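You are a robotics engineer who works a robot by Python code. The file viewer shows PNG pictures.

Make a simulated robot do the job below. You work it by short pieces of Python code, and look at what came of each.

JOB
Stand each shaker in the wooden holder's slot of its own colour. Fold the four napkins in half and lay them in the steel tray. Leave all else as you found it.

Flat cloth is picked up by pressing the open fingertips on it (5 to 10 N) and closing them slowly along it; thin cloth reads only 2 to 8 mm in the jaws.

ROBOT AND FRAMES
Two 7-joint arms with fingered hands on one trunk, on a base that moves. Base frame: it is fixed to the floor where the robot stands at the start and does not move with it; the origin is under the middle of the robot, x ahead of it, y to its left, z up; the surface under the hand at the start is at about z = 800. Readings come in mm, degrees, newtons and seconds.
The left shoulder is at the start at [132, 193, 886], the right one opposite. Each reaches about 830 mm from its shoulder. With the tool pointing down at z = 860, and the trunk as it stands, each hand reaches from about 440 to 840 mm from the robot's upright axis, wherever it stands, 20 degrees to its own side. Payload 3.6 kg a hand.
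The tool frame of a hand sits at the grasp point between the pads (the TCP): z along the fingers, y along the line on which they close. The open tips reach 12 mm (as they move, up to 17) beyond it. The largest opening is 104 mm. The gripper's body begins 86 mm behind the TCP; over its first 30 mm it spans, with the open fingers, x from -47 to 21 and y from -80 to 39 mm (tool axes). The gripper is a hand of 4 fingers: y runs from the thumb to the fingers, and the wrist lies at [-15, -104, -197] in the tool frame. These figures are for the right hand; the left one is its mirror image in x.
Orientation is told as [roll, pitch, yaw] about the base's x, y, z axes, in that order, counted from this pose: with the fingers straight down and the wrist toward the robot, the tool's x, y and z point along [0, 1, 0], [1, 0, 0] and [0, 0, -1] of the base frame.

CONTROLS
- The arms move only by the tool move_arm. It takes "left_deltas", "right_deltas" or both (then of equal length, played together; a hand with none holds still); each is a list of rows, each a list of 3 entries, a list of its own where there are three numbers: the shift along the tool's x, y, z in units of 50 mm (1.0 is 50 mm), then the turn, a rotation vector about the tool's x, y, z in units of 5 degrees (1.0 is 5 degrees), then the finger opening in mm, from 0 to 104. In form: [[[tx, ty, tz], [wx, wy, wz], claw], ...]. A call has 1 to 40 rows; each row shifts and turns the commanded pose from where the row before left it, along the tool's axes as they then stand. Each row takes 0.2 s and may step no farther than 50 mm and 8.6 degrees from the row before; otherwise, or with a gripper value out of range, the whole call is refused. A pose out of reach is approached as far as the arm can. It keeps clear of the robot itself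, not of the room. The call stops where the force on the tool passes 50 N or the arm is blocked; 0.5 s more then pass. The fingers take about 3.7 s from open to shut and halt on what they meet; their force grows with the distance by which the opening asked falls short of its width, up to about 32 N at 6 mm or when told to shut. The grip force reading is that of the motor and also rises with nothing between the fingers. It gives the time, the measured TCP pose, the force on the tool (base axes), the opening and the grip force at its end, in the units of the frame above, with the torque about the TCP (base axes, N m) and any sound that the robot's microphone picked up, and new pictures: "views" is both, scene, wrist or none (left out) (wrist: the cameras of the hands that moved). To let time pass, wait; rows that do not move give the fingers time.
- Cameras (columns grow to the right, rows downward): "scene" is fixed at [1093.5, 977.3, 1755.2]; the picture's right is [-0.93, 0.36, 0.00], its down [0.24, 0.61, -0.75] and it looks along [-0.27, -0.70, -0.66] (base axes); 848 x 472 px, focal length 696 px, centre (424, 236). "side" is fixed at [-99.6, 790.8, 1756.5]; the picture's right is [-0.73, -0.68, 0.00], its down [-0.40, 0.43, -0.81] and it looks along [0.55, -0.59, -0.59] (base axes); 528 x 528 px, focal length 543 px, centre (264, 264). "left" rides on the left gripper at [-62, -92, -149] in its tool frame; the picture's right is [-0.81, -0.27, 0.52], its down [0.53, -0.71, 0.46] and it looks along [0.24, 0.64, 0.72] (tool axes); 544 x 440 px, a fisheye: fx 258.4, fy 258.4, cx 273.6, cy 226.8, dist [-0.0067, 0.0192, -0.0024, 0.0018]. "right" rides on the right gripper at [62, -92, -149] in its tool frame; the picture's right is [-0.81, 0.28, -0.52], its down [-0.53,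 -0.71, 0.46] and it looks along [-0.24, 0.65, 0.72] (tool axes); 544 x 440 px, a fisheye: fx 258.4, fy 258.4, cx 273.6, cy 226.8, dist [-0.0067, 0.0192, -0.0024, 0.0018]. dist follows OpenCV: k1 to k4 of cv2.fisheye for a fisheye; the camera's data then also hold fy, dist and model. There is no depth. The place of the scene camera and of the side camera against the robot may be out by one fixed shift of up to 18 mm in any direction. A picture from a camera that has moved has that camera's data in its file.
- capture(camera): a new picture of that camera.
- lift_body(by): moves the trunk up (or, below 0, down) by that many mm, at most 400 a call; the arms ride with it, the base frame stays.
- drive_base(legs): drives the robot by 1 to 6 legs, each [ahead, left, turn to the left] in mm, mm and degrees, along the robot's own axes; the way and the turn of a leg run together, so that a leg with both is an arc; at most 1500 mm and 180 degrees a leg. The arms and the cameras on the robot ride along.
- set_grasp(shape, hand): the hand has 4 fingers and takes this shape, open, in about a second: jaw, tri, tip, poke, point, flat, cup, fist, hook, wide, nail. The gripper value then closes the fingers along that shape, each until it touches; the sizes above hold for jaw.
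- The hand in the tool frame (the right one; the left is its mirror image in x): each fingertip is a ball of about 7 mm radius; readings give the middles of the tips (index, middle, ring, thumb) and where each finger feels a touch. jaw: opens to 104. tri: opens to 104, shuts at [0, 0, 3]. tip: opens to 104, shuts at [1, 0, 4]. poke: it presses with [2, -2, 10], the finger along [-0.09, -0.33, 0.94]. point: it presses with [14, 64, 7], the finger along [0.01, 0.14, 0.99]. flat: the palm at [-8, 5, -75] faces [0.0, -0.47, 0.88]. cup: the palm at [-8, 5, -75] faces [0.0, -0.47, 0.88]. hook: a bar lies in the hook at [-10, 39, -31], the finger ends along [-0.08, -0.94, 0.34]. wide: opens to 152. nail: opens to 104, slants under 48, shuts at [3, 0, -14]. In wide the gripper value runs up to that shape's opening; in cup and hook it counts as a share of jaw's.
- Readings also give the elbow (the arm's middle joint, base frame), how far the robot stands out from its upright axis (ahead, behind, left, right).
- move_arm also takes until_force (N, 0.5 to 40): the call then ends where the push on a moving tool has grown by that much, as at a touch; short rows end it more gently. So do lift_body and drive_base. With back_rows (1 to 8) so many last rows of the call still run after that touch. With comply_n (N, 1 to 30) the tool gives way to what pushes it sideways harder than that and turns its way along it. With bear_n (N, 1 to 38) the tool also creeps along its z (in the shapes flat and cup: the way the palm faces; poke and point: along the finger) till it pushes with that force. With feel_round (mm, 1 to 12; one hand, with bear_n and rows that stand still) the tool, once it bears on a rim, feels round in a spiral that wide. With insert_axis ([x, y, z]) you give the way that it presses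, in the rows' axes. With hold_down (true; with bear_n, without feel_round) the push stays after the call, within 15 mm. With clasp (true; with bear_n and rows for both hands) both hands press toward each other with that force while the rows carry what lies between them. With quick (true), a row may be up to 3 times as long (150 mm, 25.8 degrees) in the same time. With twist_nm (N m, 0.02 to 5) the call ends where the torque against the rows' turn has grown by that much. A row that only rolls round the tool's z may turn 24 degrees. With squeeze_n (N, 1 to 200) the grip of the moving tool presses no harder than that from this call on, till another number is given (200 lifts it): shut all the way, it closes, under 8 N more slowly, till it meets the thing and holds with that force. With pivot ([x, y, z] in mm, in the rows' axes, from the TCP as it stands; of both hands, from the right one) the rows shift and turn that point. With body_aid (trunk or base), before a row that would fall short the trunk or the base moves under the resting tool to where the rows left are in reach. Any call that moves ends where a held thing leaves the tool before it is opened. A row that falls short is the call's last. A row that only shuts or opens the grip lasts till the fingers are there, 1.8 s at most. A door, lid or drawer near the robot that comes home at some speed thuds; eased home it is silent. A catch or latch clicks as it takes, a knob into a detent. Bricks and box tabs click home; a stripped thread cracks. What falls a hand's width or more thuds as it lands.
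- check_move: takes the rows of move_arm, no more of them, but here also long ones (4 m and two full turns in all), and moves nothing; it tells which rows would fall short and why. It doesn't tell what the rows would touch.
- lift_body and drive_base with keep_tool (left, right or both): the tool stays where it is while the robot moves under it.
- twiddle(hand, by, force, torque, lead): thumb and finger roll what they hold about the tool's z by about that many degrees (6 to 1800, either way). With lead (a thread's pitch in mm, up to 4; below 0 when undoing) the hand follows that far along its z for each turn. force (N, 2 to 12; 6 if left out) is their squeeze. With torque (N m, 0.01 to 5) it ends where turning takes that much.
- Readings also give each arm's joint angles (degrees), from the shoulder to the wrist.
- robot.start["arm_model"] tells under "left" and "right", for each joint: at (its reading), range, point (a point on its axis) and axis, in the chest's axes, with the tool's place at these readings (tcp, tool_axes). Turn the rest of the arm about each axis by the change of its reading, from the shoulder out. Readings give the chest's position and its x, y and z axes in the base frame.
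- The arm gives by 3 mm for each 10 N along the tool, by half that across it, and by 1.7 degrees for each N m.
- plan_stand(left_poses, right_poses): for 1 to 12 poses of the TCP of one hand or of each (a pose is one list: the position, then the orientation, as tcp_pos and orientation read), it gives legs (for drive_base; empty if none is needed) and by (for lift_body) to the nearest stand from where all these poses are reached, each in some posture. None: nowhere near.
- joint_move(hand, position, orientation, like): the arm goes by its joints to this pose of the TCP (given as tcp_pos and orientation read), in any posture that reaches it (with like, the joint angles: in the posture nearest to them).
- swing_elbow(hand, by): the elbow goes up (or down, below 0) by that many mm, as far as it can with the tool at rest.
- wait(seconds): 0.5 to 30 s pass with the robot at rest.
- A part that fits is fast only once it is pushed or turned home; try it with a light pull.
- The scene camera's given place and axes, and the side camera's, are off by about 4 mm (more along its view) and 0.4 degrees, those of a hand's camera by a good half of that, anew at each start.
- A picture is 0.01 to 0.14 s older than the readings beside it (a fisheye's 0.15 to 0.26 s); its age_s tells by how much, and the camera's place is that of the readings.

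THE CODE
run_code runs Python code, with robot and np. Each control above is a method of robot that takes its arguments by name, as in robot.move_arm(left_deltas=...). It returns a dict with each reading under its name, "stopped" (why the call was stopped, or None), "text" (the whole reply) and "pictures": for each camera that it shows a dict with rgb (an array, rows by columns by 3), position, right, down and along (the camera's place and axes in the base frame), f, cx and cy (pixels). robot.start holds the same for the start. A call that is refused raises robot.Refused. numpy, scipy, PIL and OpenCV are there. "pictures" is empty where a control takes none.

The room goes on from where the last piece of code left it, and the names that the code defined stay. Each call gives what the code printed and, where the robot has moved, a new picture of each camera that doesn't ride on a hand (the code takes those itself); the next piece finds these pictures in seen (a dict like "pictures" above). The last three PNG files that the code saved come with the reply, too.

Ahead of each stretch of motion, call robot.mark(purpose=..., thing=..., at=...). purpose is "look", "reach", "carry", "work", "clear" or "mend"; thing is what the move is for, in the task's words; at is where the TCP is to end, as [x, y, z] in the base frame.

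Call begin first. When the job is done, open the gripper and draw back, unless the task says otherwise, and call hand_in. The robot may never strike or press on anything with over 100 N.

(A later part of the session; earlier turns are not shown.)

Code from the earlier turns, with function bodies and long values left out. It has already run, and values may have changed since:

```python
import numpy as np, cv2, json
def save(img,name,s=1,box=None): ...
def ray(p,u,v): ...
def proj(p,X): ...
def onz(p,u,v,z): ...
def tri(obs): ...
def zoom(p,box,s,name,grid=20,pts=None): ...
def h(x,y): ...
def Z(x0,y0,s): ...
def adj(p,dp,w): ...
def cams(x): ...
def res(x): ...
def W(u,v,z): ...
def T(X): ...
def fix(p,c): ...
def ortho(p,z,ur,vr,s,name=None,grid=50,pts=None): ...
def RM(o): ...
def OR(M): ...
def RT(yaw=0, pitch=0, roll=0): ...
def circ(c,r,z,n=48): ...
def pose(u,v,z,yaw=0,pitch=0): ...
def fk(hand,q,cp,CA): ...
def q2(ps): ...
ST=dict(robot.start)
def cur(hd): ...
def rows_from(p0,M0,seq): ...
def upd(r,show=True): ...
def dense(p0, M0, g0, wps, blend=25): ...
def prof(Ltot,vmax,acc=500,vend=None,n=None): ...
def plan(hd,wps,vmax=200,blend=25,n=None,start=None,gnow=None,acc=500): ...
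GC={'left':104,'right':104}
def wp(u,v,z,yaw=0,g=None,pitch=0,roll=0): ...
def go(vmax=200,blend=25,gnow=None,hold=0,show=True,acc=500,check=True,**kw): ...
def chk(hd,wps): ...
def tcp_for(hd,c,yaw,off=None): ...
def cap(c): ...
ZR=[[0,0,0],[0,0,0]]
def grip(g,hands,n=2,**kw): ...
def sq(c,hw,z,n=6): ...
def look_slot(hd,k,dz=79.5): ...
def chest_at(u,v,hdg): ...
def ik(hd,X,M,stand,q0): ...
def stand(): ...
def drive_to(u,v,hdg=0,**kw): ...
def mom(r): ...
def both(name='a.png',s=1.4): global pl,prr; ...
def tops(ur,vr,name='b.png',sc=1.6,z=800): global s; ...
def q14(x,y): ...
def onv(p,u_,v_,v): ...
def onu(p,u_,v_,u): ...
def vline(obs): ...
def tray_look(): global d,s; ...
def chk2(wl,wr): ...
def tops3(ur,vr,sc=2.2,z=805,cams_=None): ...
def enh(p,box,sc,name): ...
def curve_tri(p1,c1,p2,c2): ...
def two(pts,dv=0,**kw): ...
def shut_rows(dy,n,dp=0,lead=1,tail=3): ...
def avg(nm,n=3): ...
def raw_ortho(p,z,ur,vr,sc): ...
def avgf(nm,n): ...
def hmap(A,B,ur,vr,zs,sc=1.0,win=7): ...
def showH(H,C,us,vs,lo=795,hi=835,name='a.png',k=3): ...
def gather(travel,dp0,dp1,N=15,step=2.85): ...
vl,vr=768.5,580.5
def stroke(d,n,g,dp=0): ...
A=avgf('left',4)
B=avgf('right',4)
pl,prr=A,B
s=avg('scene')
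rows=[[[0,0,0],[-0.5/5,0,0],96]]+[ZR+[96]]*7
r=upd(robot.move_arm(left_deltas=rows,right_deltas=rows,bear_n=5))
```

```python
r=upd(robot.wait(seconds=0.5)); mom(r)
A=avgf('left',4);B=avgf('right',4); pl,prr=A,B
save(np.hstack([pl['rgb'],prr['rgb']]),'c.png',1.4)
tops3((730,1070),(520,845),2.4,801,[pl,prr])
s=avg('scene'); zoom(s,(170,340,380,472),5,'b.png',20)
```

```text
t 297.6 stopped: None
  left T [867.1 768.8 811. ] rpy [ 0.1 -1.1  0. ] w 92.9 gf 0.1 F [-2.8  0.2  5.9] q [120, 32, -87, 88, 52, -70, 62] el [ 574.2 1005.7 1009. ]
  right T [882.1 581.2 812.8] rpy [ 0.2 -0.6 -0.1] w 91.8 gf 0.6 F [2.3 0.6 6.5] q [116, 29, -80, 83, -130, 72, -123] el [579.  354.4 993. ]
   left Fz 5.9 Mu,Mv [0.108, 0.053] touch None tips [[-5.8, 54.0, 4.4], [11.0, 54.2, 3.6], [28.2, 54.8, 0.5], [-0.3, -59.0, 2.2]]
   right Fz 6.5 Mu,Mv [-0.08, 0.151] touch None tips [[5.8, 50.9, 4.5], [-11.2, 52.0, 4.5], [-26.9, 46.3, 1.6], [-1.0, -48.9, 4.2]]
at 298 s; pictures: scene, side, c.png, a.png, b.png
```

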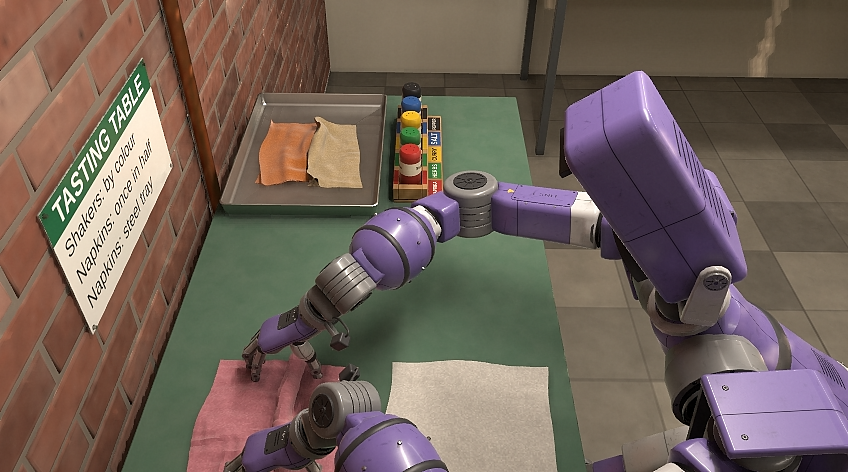

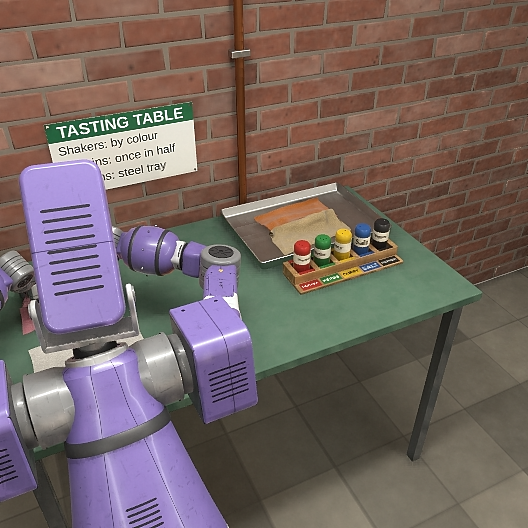

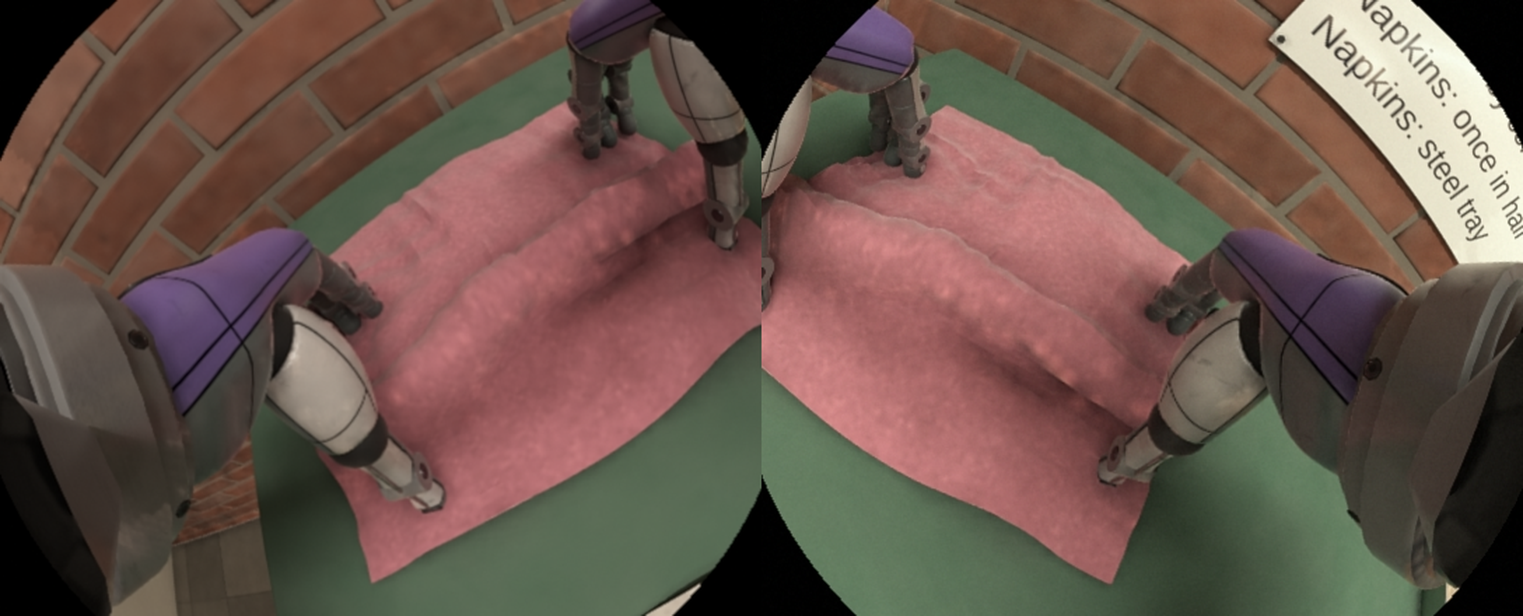

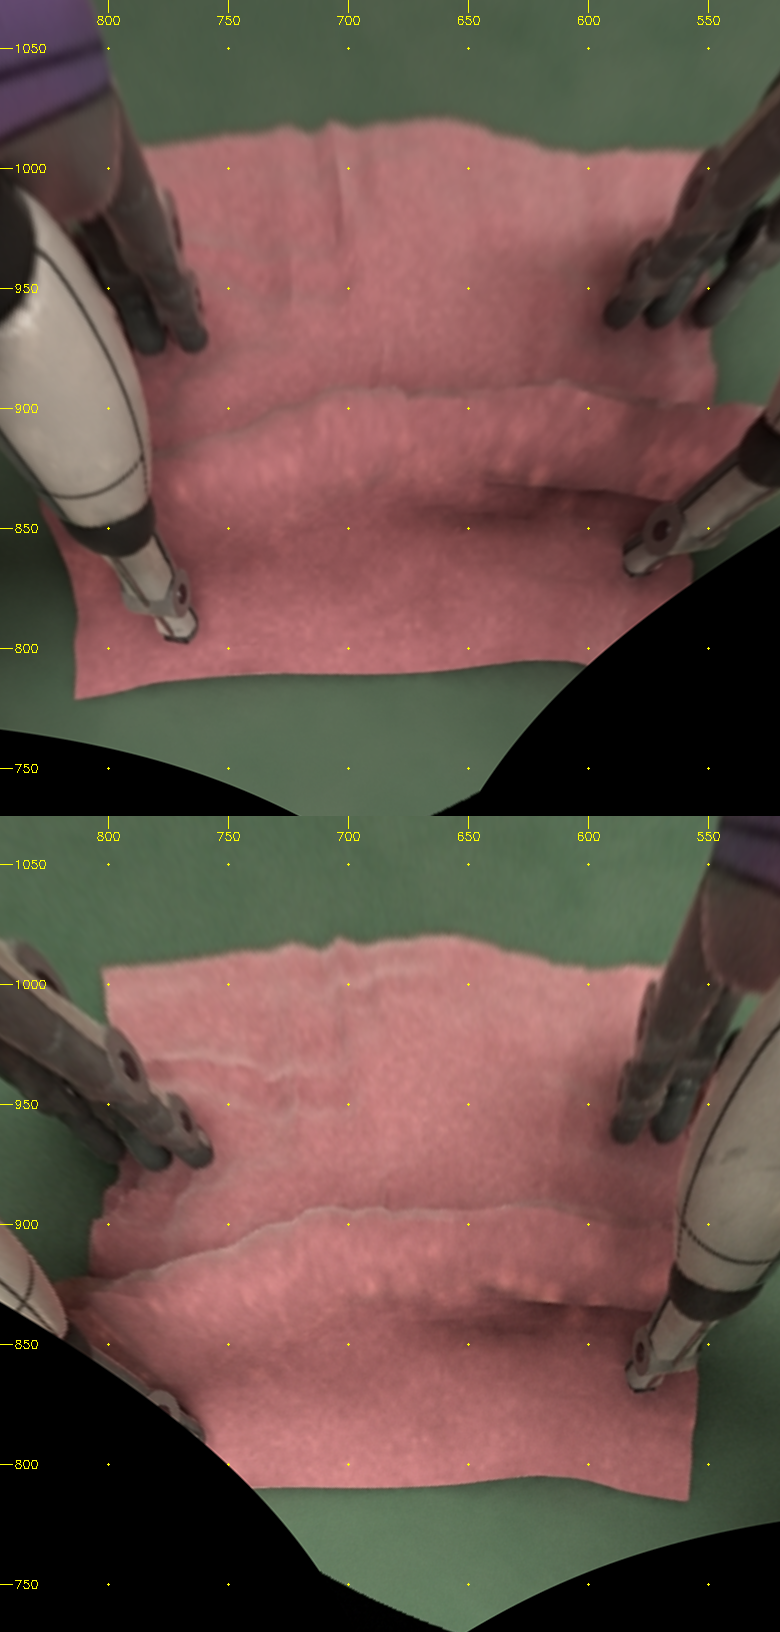

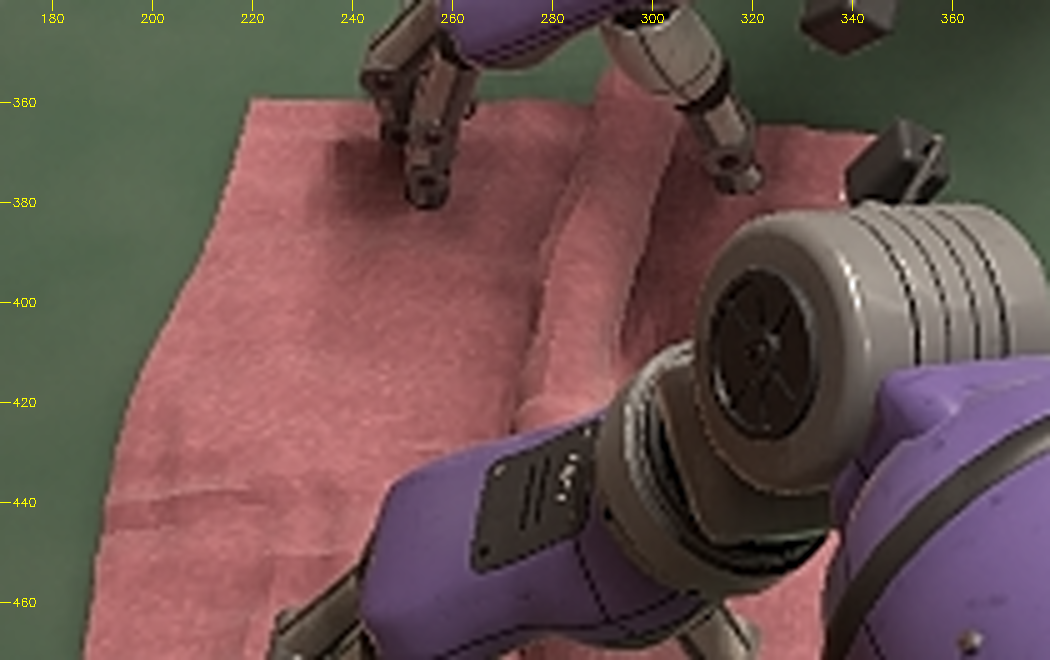

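```python
vl,vr=764,578
robot.mark(purpose='mend',thing='pink napkin',at=W(901,vl,812).tolist())
r=go(left=[wp(868,768,826,0,96,-1),wp(885,766,832,0,101,-0.8),wp(900,vl,826,0,101,-0.6),wp(900.5,vl,817,0,101,-0.6)],right=[wp(883,581,826,0,96,-0.6),wp(893,579,832,0,80,-0.3),wp(900,vr,827,0,72,-0.2),wp(900.5,vr,818,0,72,-0.2)],vmax=50,blend=6)
r=upd(robot.move_arm(left_deltas=[ZR+[101]]*4,right_deltas=[ZR+[72]]*4,bear_n=3))
mom(r)
both('c.png')
tops3((730,1070),(520,845),2.4,801,[pl,prr])
```

```text
t 299.4 stopped: None
  left T [901.4 763.2 814.1] rpy [ 0.1 -0.3 -0.1] w 100.7 gf 0.1 F [ 0.5 -0.4  0.4] q [120, 26, -85, 76, 54, -68, 55] el [ 586.   978.1 1009. ]
  right T [899.8 577.5 813.4] rpy [-0.2 -0.2  0.2] w 71.4 gf 0.1 F [-0.3  0.1 -0.2] q [117, 27, -80, 77, -128, 70, -127] el [583.6 364.7 995. ]
t 300.8 stopped: None
  left T [901.7 763.2 811.3] rpy [ 0.1 -0.5 -0.1] w 100.3 gf 0.1 F [-0.4 -0.1  2.8] q [120, 26, -85, 76, 54, -67, 55] el [ 586.3  977.2 1007. ]
  right T [899.9 577.4 812.7] rpy [-0.2 -0.4  0.2] w 72.2 gf 0.1 F [0.2 0.5 3.1] q [117, 27, -80, 77, -129, 70, -127] el [583.6 364.7 995. ]
   left Fz 2.8 Mu,Mv [0.063, -0.051] touch None tips [[-5.8, 54.0, 4.4], [11.4, 57.2, 4.2], [28.2, 58.1, 0.4], [0.1, -57.4, 2.1]]
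   right Fz 3.1 Mu,Mv [-0.095, -0.058] touch None tips [[6.1, 43.3, 3.7], [-10.7, 42.4, 3.7], [-26.7, 44.5, 0.5], [-0.5, -44.2, 3.0]]
at 301 s; pictures: scene, side, c.png, a.png
```

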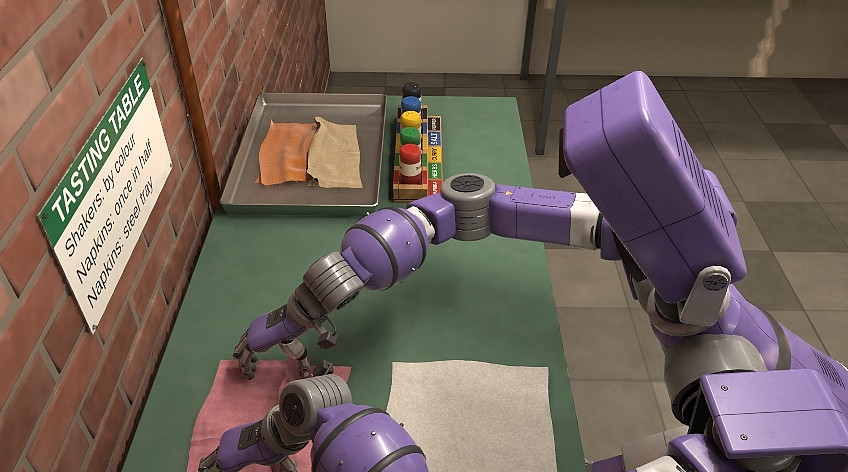

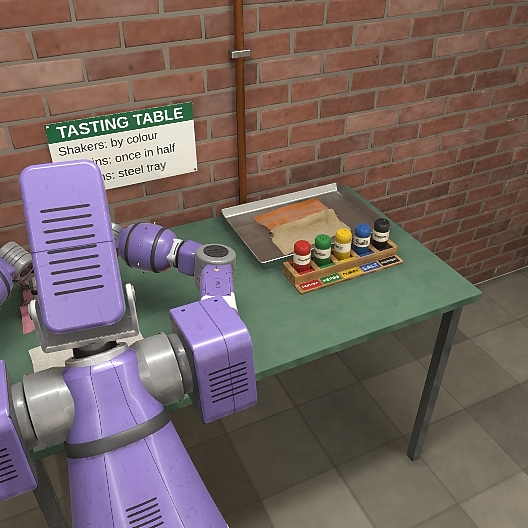

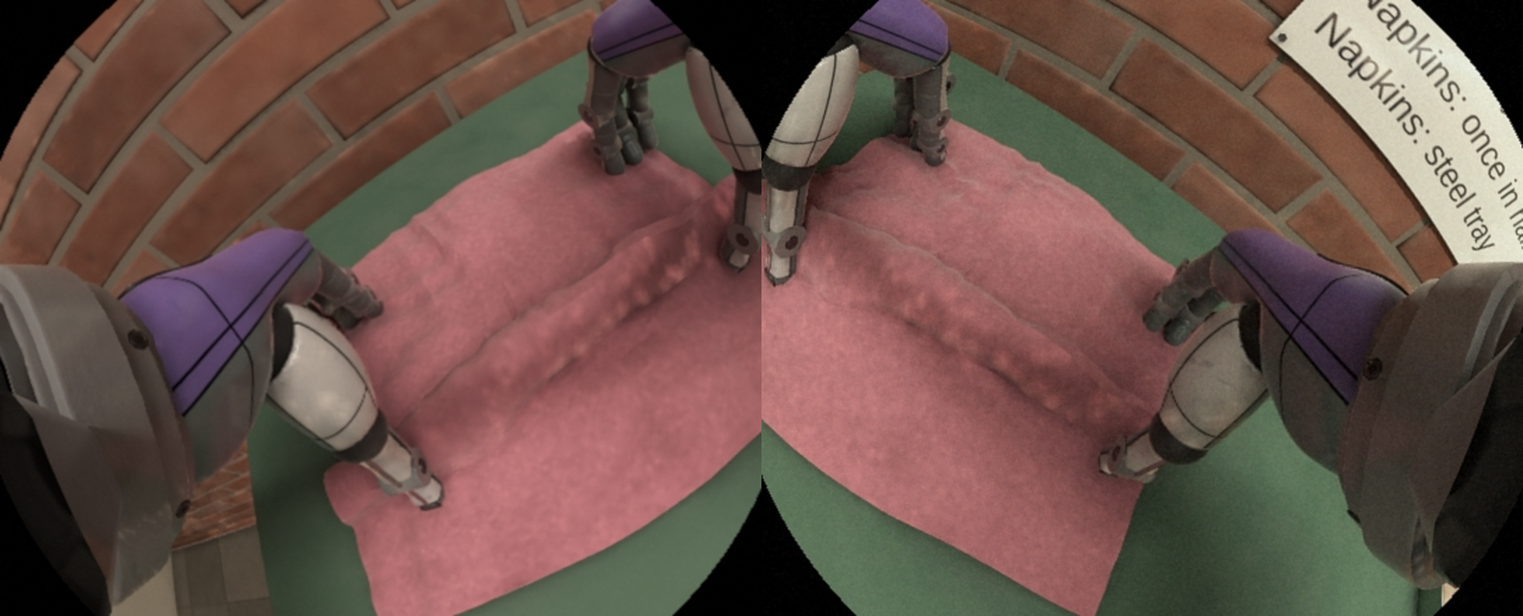

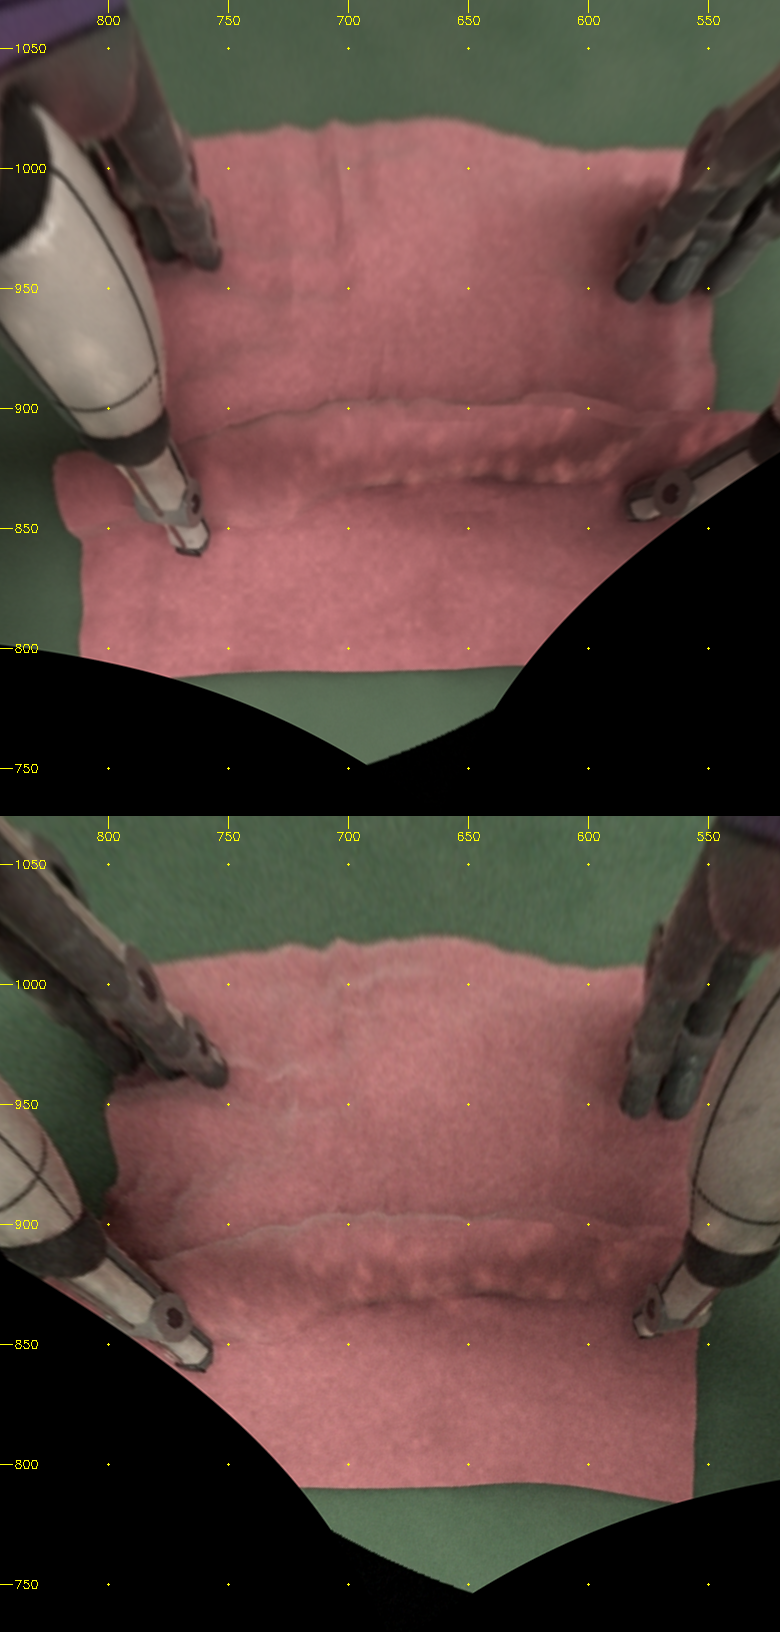

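```python
robot.mark(purpose='work',thing='pink napkin',at=W(865,vl,812).tolist())
def gather2(travel,g,dp,N,step=2.85):
    n=int(round((travel-1.6)/step)); st=(travel-1.6)/n
    rows=[[[0,-1.6/50,0],[0.1/5,0,0],g]]+[[[0,-st/50,0],[(dp-0.1)/n/5,0,0],g]]*n
    return rows+[ZR+[g]]*(N-len(rows))
r=upd(robot.move_arm(left_deltas=gather2(36.5,26,0.7,14),right_deltas=gather2(23.5,26,0.4,14),bear_n=2.5))
GC['left']=GC['right']=26
mom(r)
both('c.png')
tops3((730,1070),(520,845),2.4,801,[pl,prr])
```

```text
t 302.7 stopped: stopped in row 7 (right hand): the held thing left the tool; the commanded pose is now the measured one
  left T [886.2 763.  813. ] rpy [ 0.1 -0.1 -0.1] w 20.3 gf 29.3 F [ 1.6 -0.7  0.8] q [120, 28, -85, 81, 54, -69, 58] el [ 582.3  987.4 1007. ]
  right T [886.8 577.1 813.5] rpy [-0.2 -0.2  0.2] w 23.4 gf 0.0 F [0.7 0.3 1.4] q [117, 29, -80, 81, -129, 71, -125] el [580.  354.7 994. ]
   left Fz 0.8 Mu,Mv [0.069, 0.07] touch None tips [[-5.6, 8.8, 0.7], [11.6, 12.1, 0.5], [27.8, 13.8, -0.1], [-1.1, -4.3, -2.5]]
   right Fz 1.4 Mu,Mv [-0.036, -0.046] touch None tips [[6.1, 22.0, 3.7], [-11.4, 21.5, 4.4], [-27.1, 20.8, 0.9], [-0.9, -21.3, 2.3]]
at 304 s; pictures: scene, side, c.png, a.png
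```

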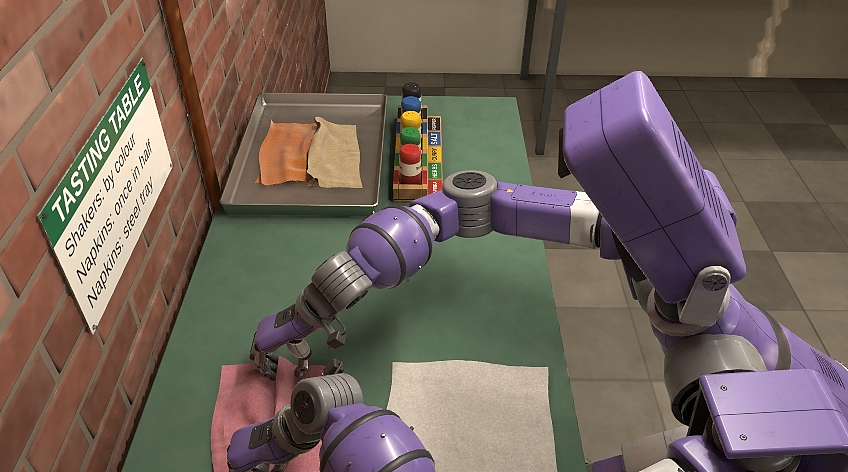

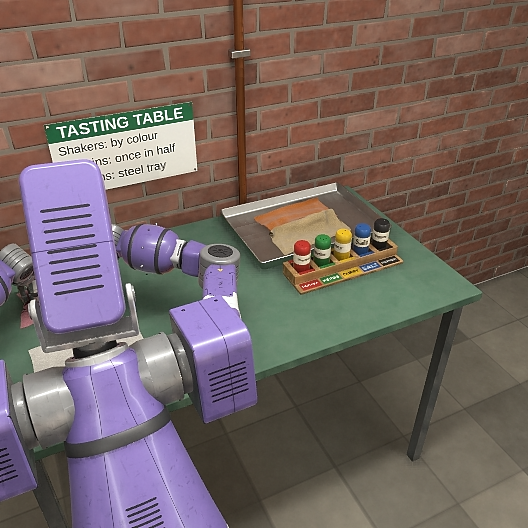

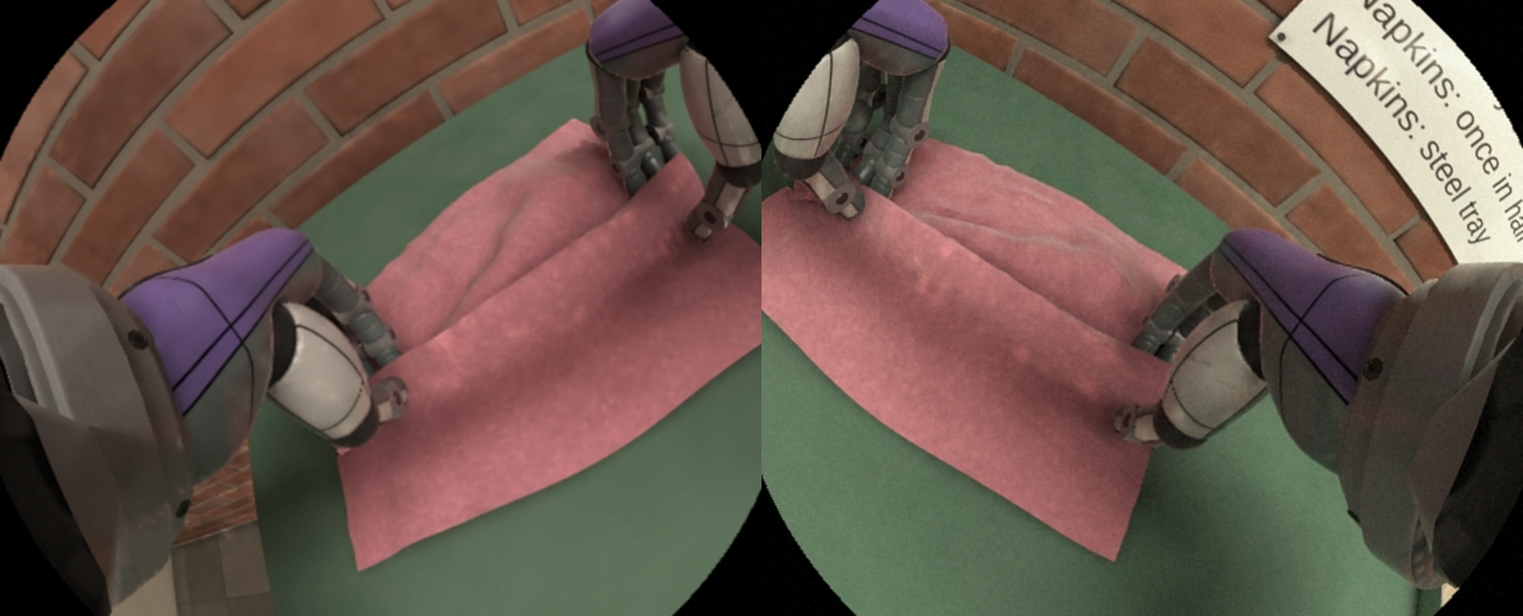

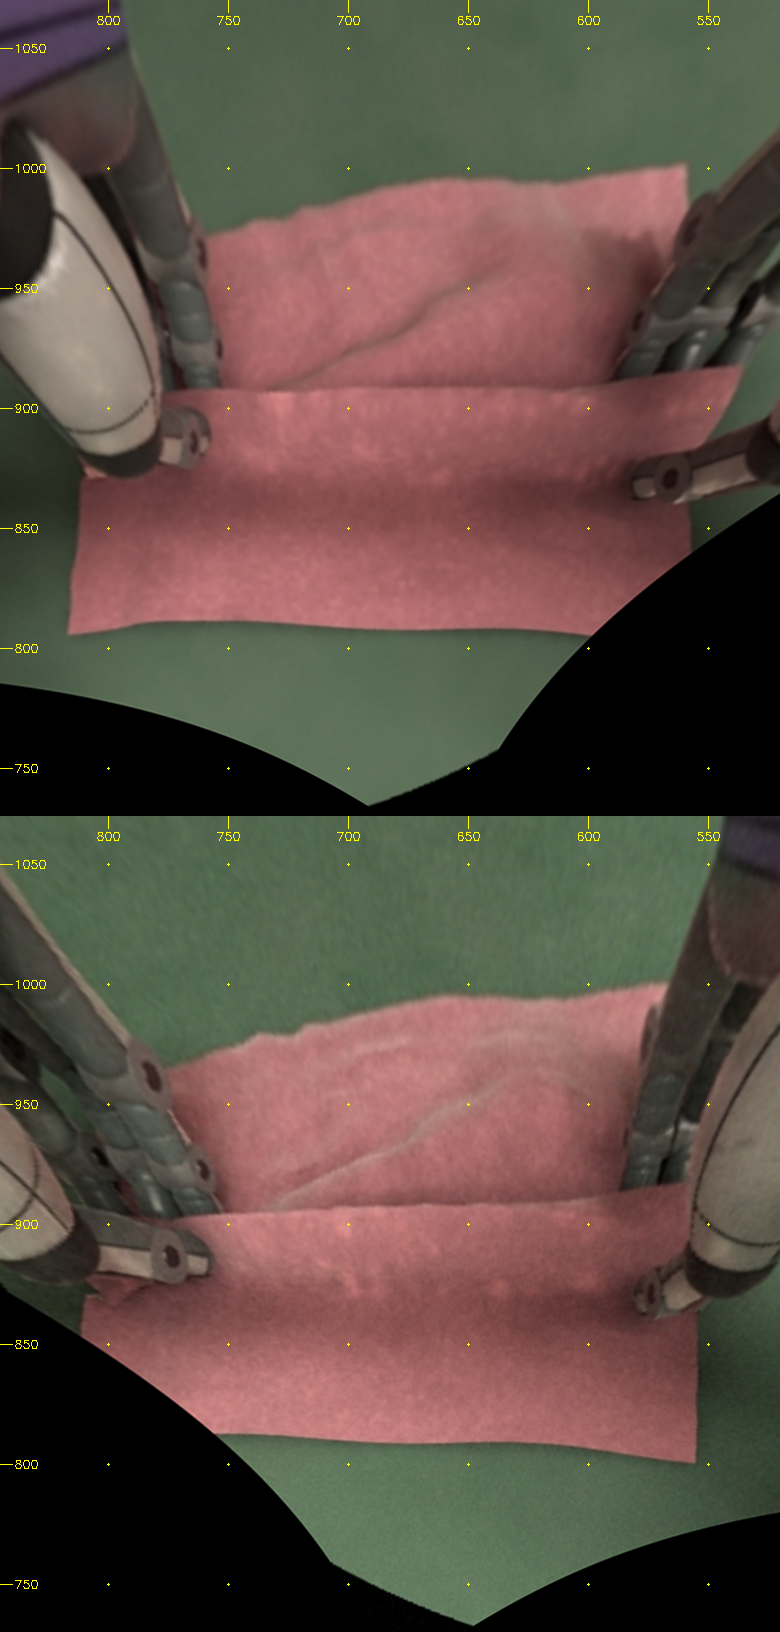

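```python
A=avgf('left',4);B=avgf('right',4); pl,prr=A,B
zoom(A,(400,60,544,200),7,'a.png',20); zoom(B,(0,70,150,190),7,'b.png',20)
s=avg('scene',4); zoom(s,(190,335,370,472),6,'c.png',20)
```

```text
at 304 s; pictures: a.png, b.png, c.png
```

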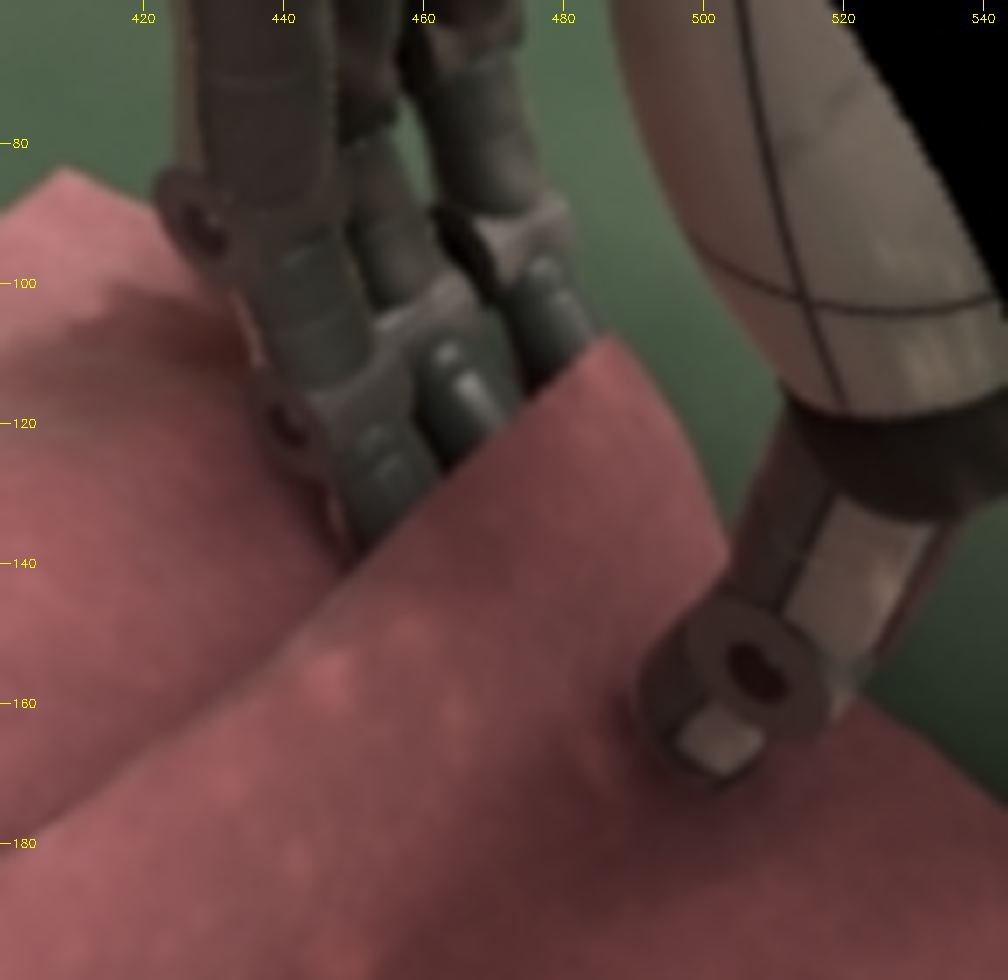

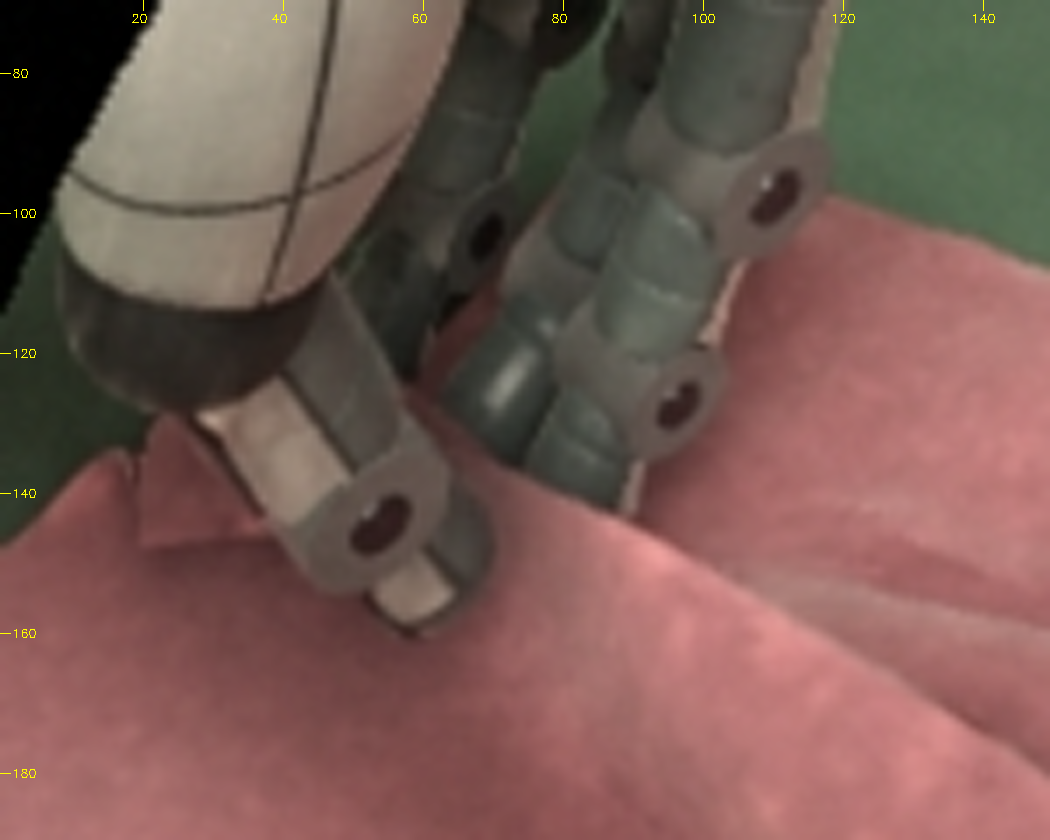

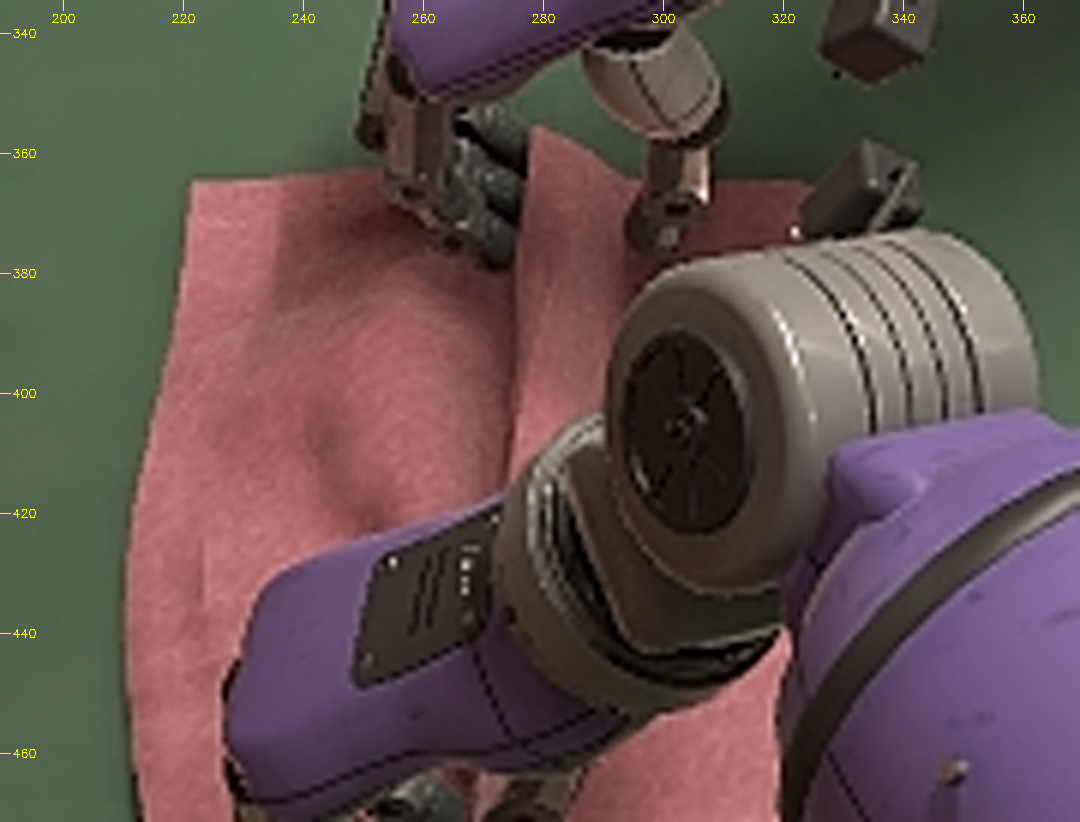

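```python
X,e=tri([(A,487,108),(s,278,355.5)]); print('right end',T(X),e)
for px in [(449,141),(470,123)]:
    print(px,[T(onz(A,*px,z)).tolist() for z in (815,822,829)])
for px in [(275.5,380),(274,410)]:
    print(px,[T(onz(s,*px,z)).tolist() for z in (815,822,829)])
print(ST['left_fingertips'],ST['right_fingertips'])
```

```text
right end [907.2 550.5 813.2] [[-1.4, 1.2], [0.4, -0.9]]
(449, 141) [[901.2622851166652, 602.1174271970235, 815.0], [896.1701056593286, 606.8609942190274, 822.0], [891.0779262019917, 611.6045612410312, 829.0]]
(470, 123) [[903.6750316086536, 575.1983530454246, 815.0], [898.4675370131279, 581.2284940054767, 822.0], [893.2600424176021, 587.2586349655288, 829.0]]
(275.5, 380) [[902.9473456203144, 604.4326782229373, 815.0000000000001], [901.1929394592885, 609.6689276379627, 822.0], [899.4385332982627, 614.9051770529882, 829.0]]
(274, 410) [[895.8790206473302, 662.0353410800838, 815.0], [894.1778132980277, 666.8380516824744, 822.0], [892.4766059487253, 671.6407622848649, 829.0]]
[[-5.6, 8.8, 0.7], [11.6, 12.1, 0.5], [27.8, 13.8, -0.1], [-1.1, -4.3, -2.5]] [[6.1, 22.0, 3.7], [-11.4, 21.5, 4.4], [-27.1, 20.8, 0.9], [-0.9, -21.3, 2.3]]
at 304 s; pictures: none, as the robot has not moved
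```

```python
import inspect
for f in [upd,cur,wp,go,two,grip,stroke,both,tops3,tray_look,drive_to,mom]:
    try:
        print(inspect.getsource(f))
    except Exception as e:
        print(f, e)
print(ST.keys() if hasattr(ST,'keys') else ST)
both('x')
```

```text
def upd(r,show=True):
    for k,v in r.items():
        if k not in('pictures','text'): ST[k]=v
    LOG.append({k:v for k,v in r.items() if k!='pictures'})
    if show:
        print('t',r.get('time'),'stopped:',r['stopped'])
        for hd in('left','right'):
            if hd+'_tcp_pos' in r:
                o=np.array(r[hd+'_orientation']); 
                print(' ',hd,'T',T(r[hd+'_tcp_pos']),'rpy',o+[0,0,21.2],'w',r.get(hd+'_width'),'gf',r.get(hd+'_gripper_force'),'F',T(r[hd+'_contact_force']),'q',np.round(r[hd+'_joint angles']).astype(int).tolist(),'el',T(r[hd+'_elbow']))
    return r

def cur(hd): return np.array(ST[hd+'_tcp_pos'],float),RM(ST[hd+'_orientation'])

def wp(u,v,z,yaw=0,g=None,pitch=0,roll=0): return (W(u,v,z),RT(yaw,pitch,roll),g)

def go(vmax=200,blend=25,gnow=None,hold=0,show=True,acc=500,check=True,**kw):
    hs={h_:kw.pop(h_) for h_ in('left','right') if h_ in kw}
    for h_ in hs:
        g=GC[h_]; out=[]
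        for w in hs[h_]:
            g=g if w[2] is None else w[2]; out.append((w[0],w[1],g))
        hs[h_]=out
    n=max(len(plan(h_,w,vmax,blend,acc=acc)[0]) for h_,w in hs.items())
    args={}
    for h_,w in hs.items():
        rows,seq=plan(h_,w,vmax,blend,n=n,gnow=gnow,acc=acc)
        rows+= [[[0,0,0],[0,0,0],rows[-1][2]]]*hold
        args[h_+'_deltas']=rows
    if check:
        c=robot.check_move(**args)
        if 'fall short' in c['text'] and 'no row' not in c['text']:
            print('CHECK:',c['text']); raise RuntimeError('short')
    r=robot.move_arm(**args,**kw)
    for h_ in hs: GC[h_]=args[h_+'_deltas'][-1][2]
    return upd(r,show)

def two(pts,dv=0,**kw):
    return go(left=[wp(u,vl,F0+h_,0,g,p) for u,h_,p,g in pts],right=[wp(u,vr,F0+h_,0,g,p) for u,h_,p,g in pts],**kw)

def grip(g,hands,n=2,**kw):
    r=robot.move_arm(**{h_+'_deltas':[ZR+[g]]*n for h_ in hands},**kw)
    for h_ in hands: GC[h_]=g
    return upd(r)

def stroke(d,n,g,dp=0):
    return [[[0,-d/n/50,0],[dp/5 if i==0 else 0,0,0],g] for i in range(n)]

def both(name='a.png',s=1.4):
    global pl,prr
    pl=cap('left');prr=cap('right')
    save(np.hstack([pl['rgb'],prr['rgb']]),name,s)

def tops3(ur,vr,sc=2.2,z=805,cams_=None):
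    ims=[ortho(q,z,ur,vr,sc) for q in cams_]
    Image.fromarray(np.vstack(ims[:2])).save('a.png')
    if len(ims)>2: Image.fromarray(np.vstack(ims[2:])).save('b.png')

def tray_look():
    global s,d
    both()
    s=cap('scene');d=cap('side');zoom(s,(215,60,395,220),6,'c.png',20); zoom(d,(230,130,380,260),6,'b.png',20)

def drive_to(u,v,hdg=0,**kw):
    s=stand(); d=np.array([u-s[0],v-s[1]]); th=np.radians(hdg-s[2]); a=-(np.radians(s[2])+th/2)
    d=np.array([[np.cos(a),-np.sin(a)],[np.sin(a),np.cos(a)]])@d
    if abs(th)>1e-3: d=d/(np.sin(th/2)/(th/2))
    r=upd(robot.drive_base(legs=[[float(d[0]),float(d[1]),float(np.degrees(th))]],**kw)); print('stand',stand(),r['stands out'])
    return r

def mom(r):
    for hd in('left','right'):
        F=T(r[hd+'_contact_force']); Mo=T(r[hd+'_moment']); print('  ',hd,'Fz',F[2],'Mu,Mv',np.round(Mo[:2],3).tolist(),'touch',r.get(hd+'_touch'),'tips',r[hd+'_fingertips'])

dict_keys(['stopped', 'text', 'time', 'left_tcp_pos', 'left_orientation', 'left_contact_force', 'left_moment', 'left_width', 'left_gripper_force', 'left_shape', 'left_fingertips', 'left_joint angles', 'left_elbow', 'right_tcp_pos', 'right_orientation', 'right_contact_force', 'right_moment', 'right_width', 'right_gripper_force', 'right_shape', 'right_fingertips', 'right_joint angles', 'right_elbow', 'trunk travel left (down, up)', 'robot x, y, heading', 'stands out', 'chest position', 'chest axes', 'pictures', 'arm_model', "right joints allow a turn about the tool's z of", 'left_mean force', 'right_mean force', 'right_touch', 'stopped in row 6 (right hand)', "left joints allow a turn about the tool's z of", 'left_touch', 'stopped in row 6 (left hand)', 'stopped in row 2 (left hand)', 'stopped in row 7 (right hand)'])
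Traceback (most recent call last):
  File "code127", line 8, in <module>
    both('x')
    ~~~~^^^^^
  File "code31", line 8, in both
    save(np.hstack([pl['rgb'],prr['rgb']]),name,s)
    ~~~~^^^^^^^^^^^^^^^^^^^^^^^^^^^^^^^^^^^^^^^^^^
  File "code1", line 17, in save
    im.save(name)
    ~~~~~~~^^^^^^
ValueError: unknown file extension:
at 304 s; pictures: none, as the robot has not moved
```

```python
both('a.png')
s=cap('scene'); d=cap('side')
save(s['rgb'],'b.png',1.5); save(d['rgb'],'c.png',1.5)
print(ST['left_fingertips'],ST['right_fingertips'])
print(T(ST['left_tcp_pos']),T(ST['right_tcp_pos']),ST['left_orientation'],ST['right_orientation'])
```

```text
[[-5.6, 8.8, 0.7], [11.6, 12.1, 0.5], [27.8, 13.8, -0.1], [-1.1, -4.3, -2.5]] [[6.1, 22.0, 3.7], [-11.4, 21.5, 4.4], [-27.1, 20.8, 0.9], [-0.9, -21.3, 2.3]]
[886.2 763.  813. ] [886.8 577.1 813.5] [0.1, -0.1, -21.3] [-0.2, -0.2, -21.0]
at 304 s; pictures: a.png, b.png, c.png
```

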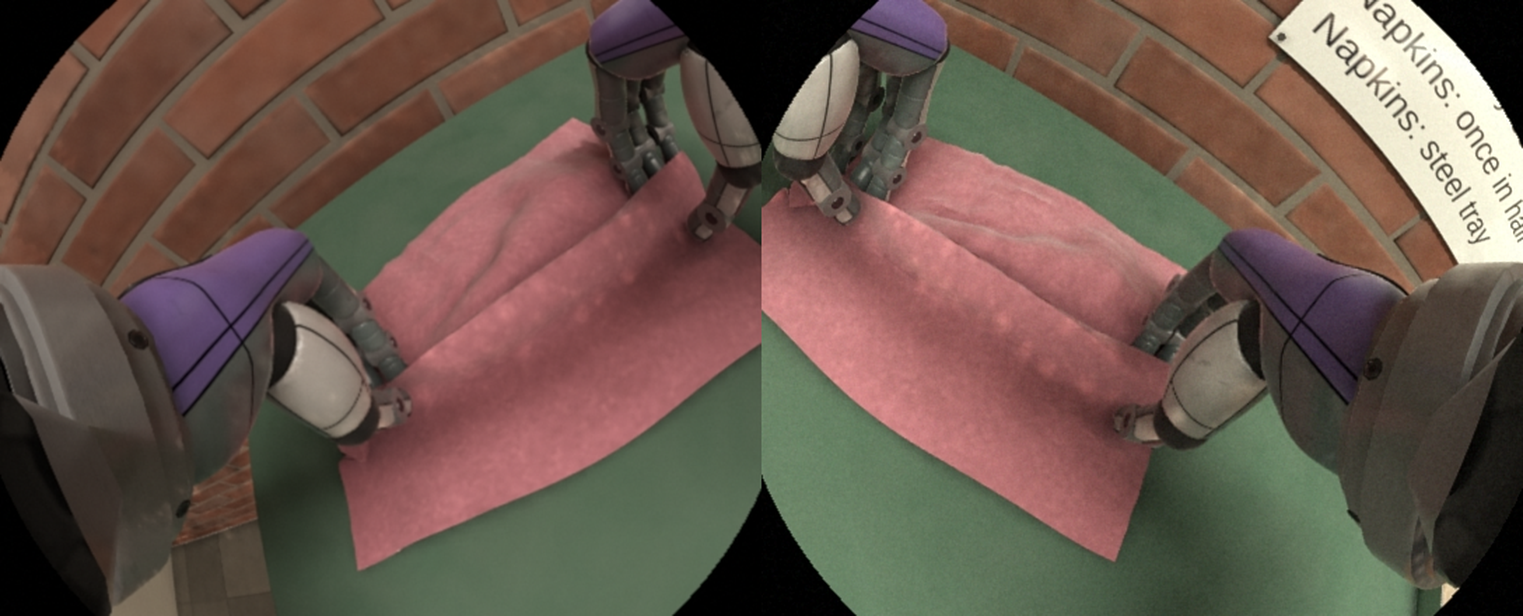

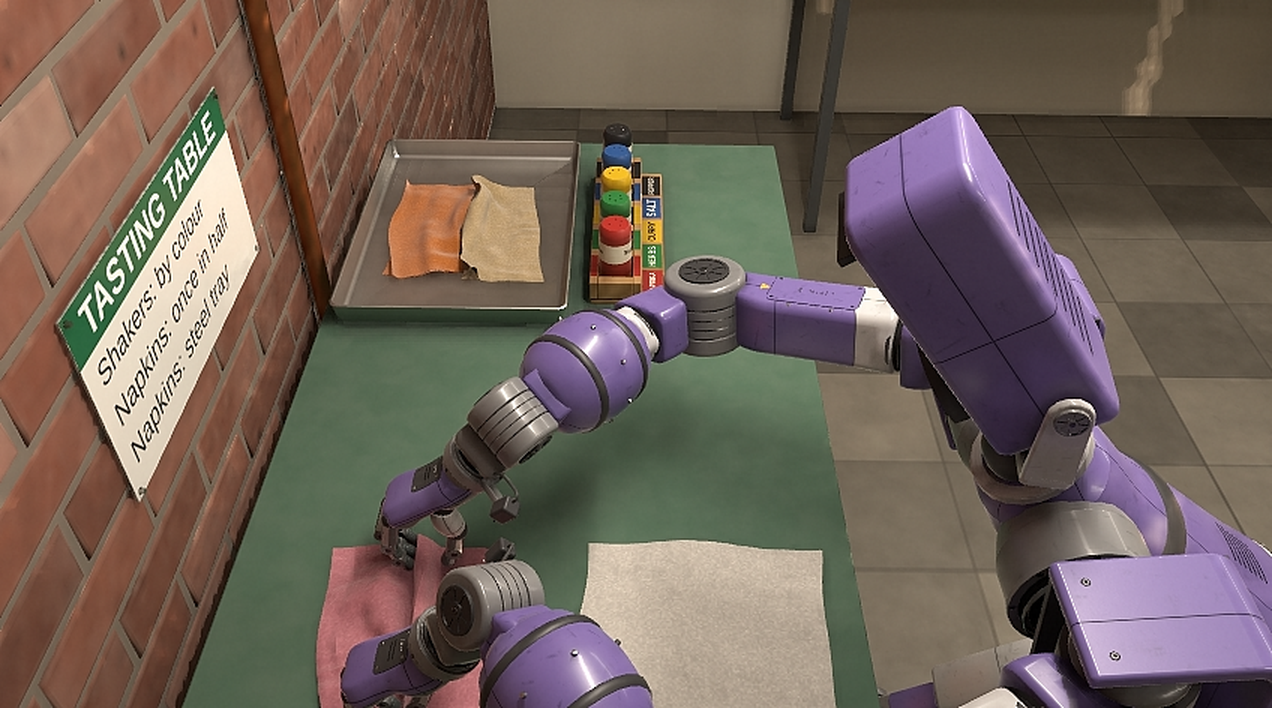

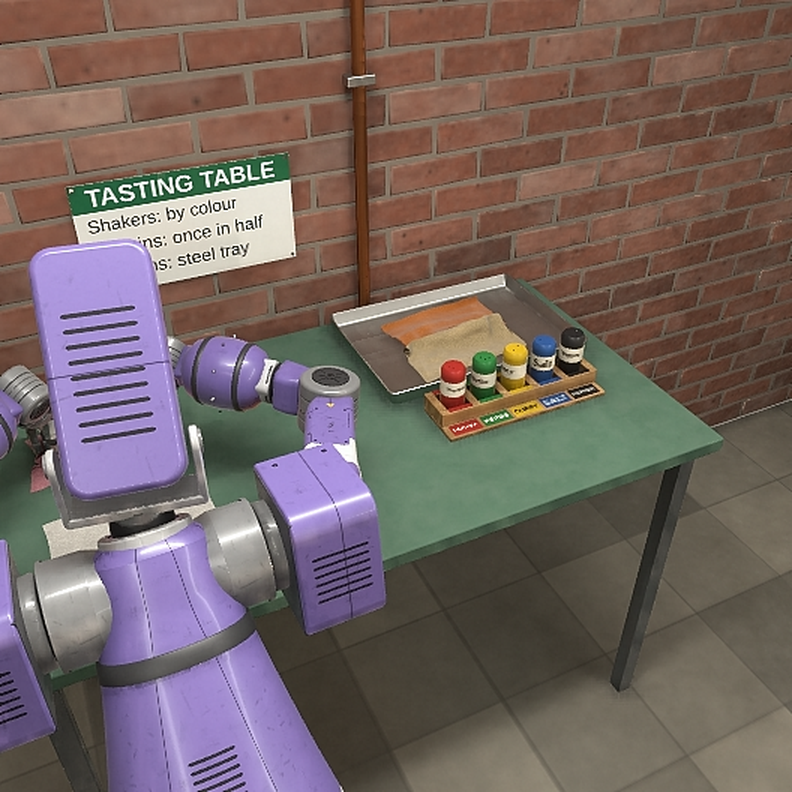

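```python
robot.mark(purpose='reach',thing='pink napkin',at=W(896,577,815.5).tolist())
rr=[[[0,2.4/50,-0.5/50],[0,0,0],0] for i in range(4)]+[ZR+[0]]*2
ll=[ZR+[0]]*6
r=upd(robot.move_arm(left_deltas=ll,right_deltas=rr,squeeze_n=30)); GC['left']=GC['right']=0
mom(r)
both('a.png')
```

```text
t 305.6 stopped: None
  left T [886.4 762.7 814.9] rpy [ 0.1 -0.2 -0.1] w 0.0 gf 29.8 F [ 2.6 -0.8  4.1] q [120, 28, -85, 81, 54, -69, 58] el [ 582.3  987.4 1008. ]
  right T [896.5 578.  816.2] rpy [-0.2 -0.3  0.2] w 0.0 gf 25.7 F [-0.7  0.2  1.8] q [117, 27, -80, 78, -128, 71, -126] el [583.4 362.5 996. ]
   left Fz 4.1 Mu,Mv [0.036, 0.1] touch None tips [[-7.5, 3.4, 5.3], [6.6, 2.6, 4.0], [27.4, 0.0, 1.4], [-0.7, -10.1, 3.4]]
   right Fz 1.8 Mu,Mv [-0.034, -0.024] touch None tips [[7.3, 5.3, 5.0], [-12.2, 2.9, 6.1], [-26.9, 0.2, 1.3], [0.1, -11.8, 5.1]]
at 306 s; pictures: scene, side, a.png
```

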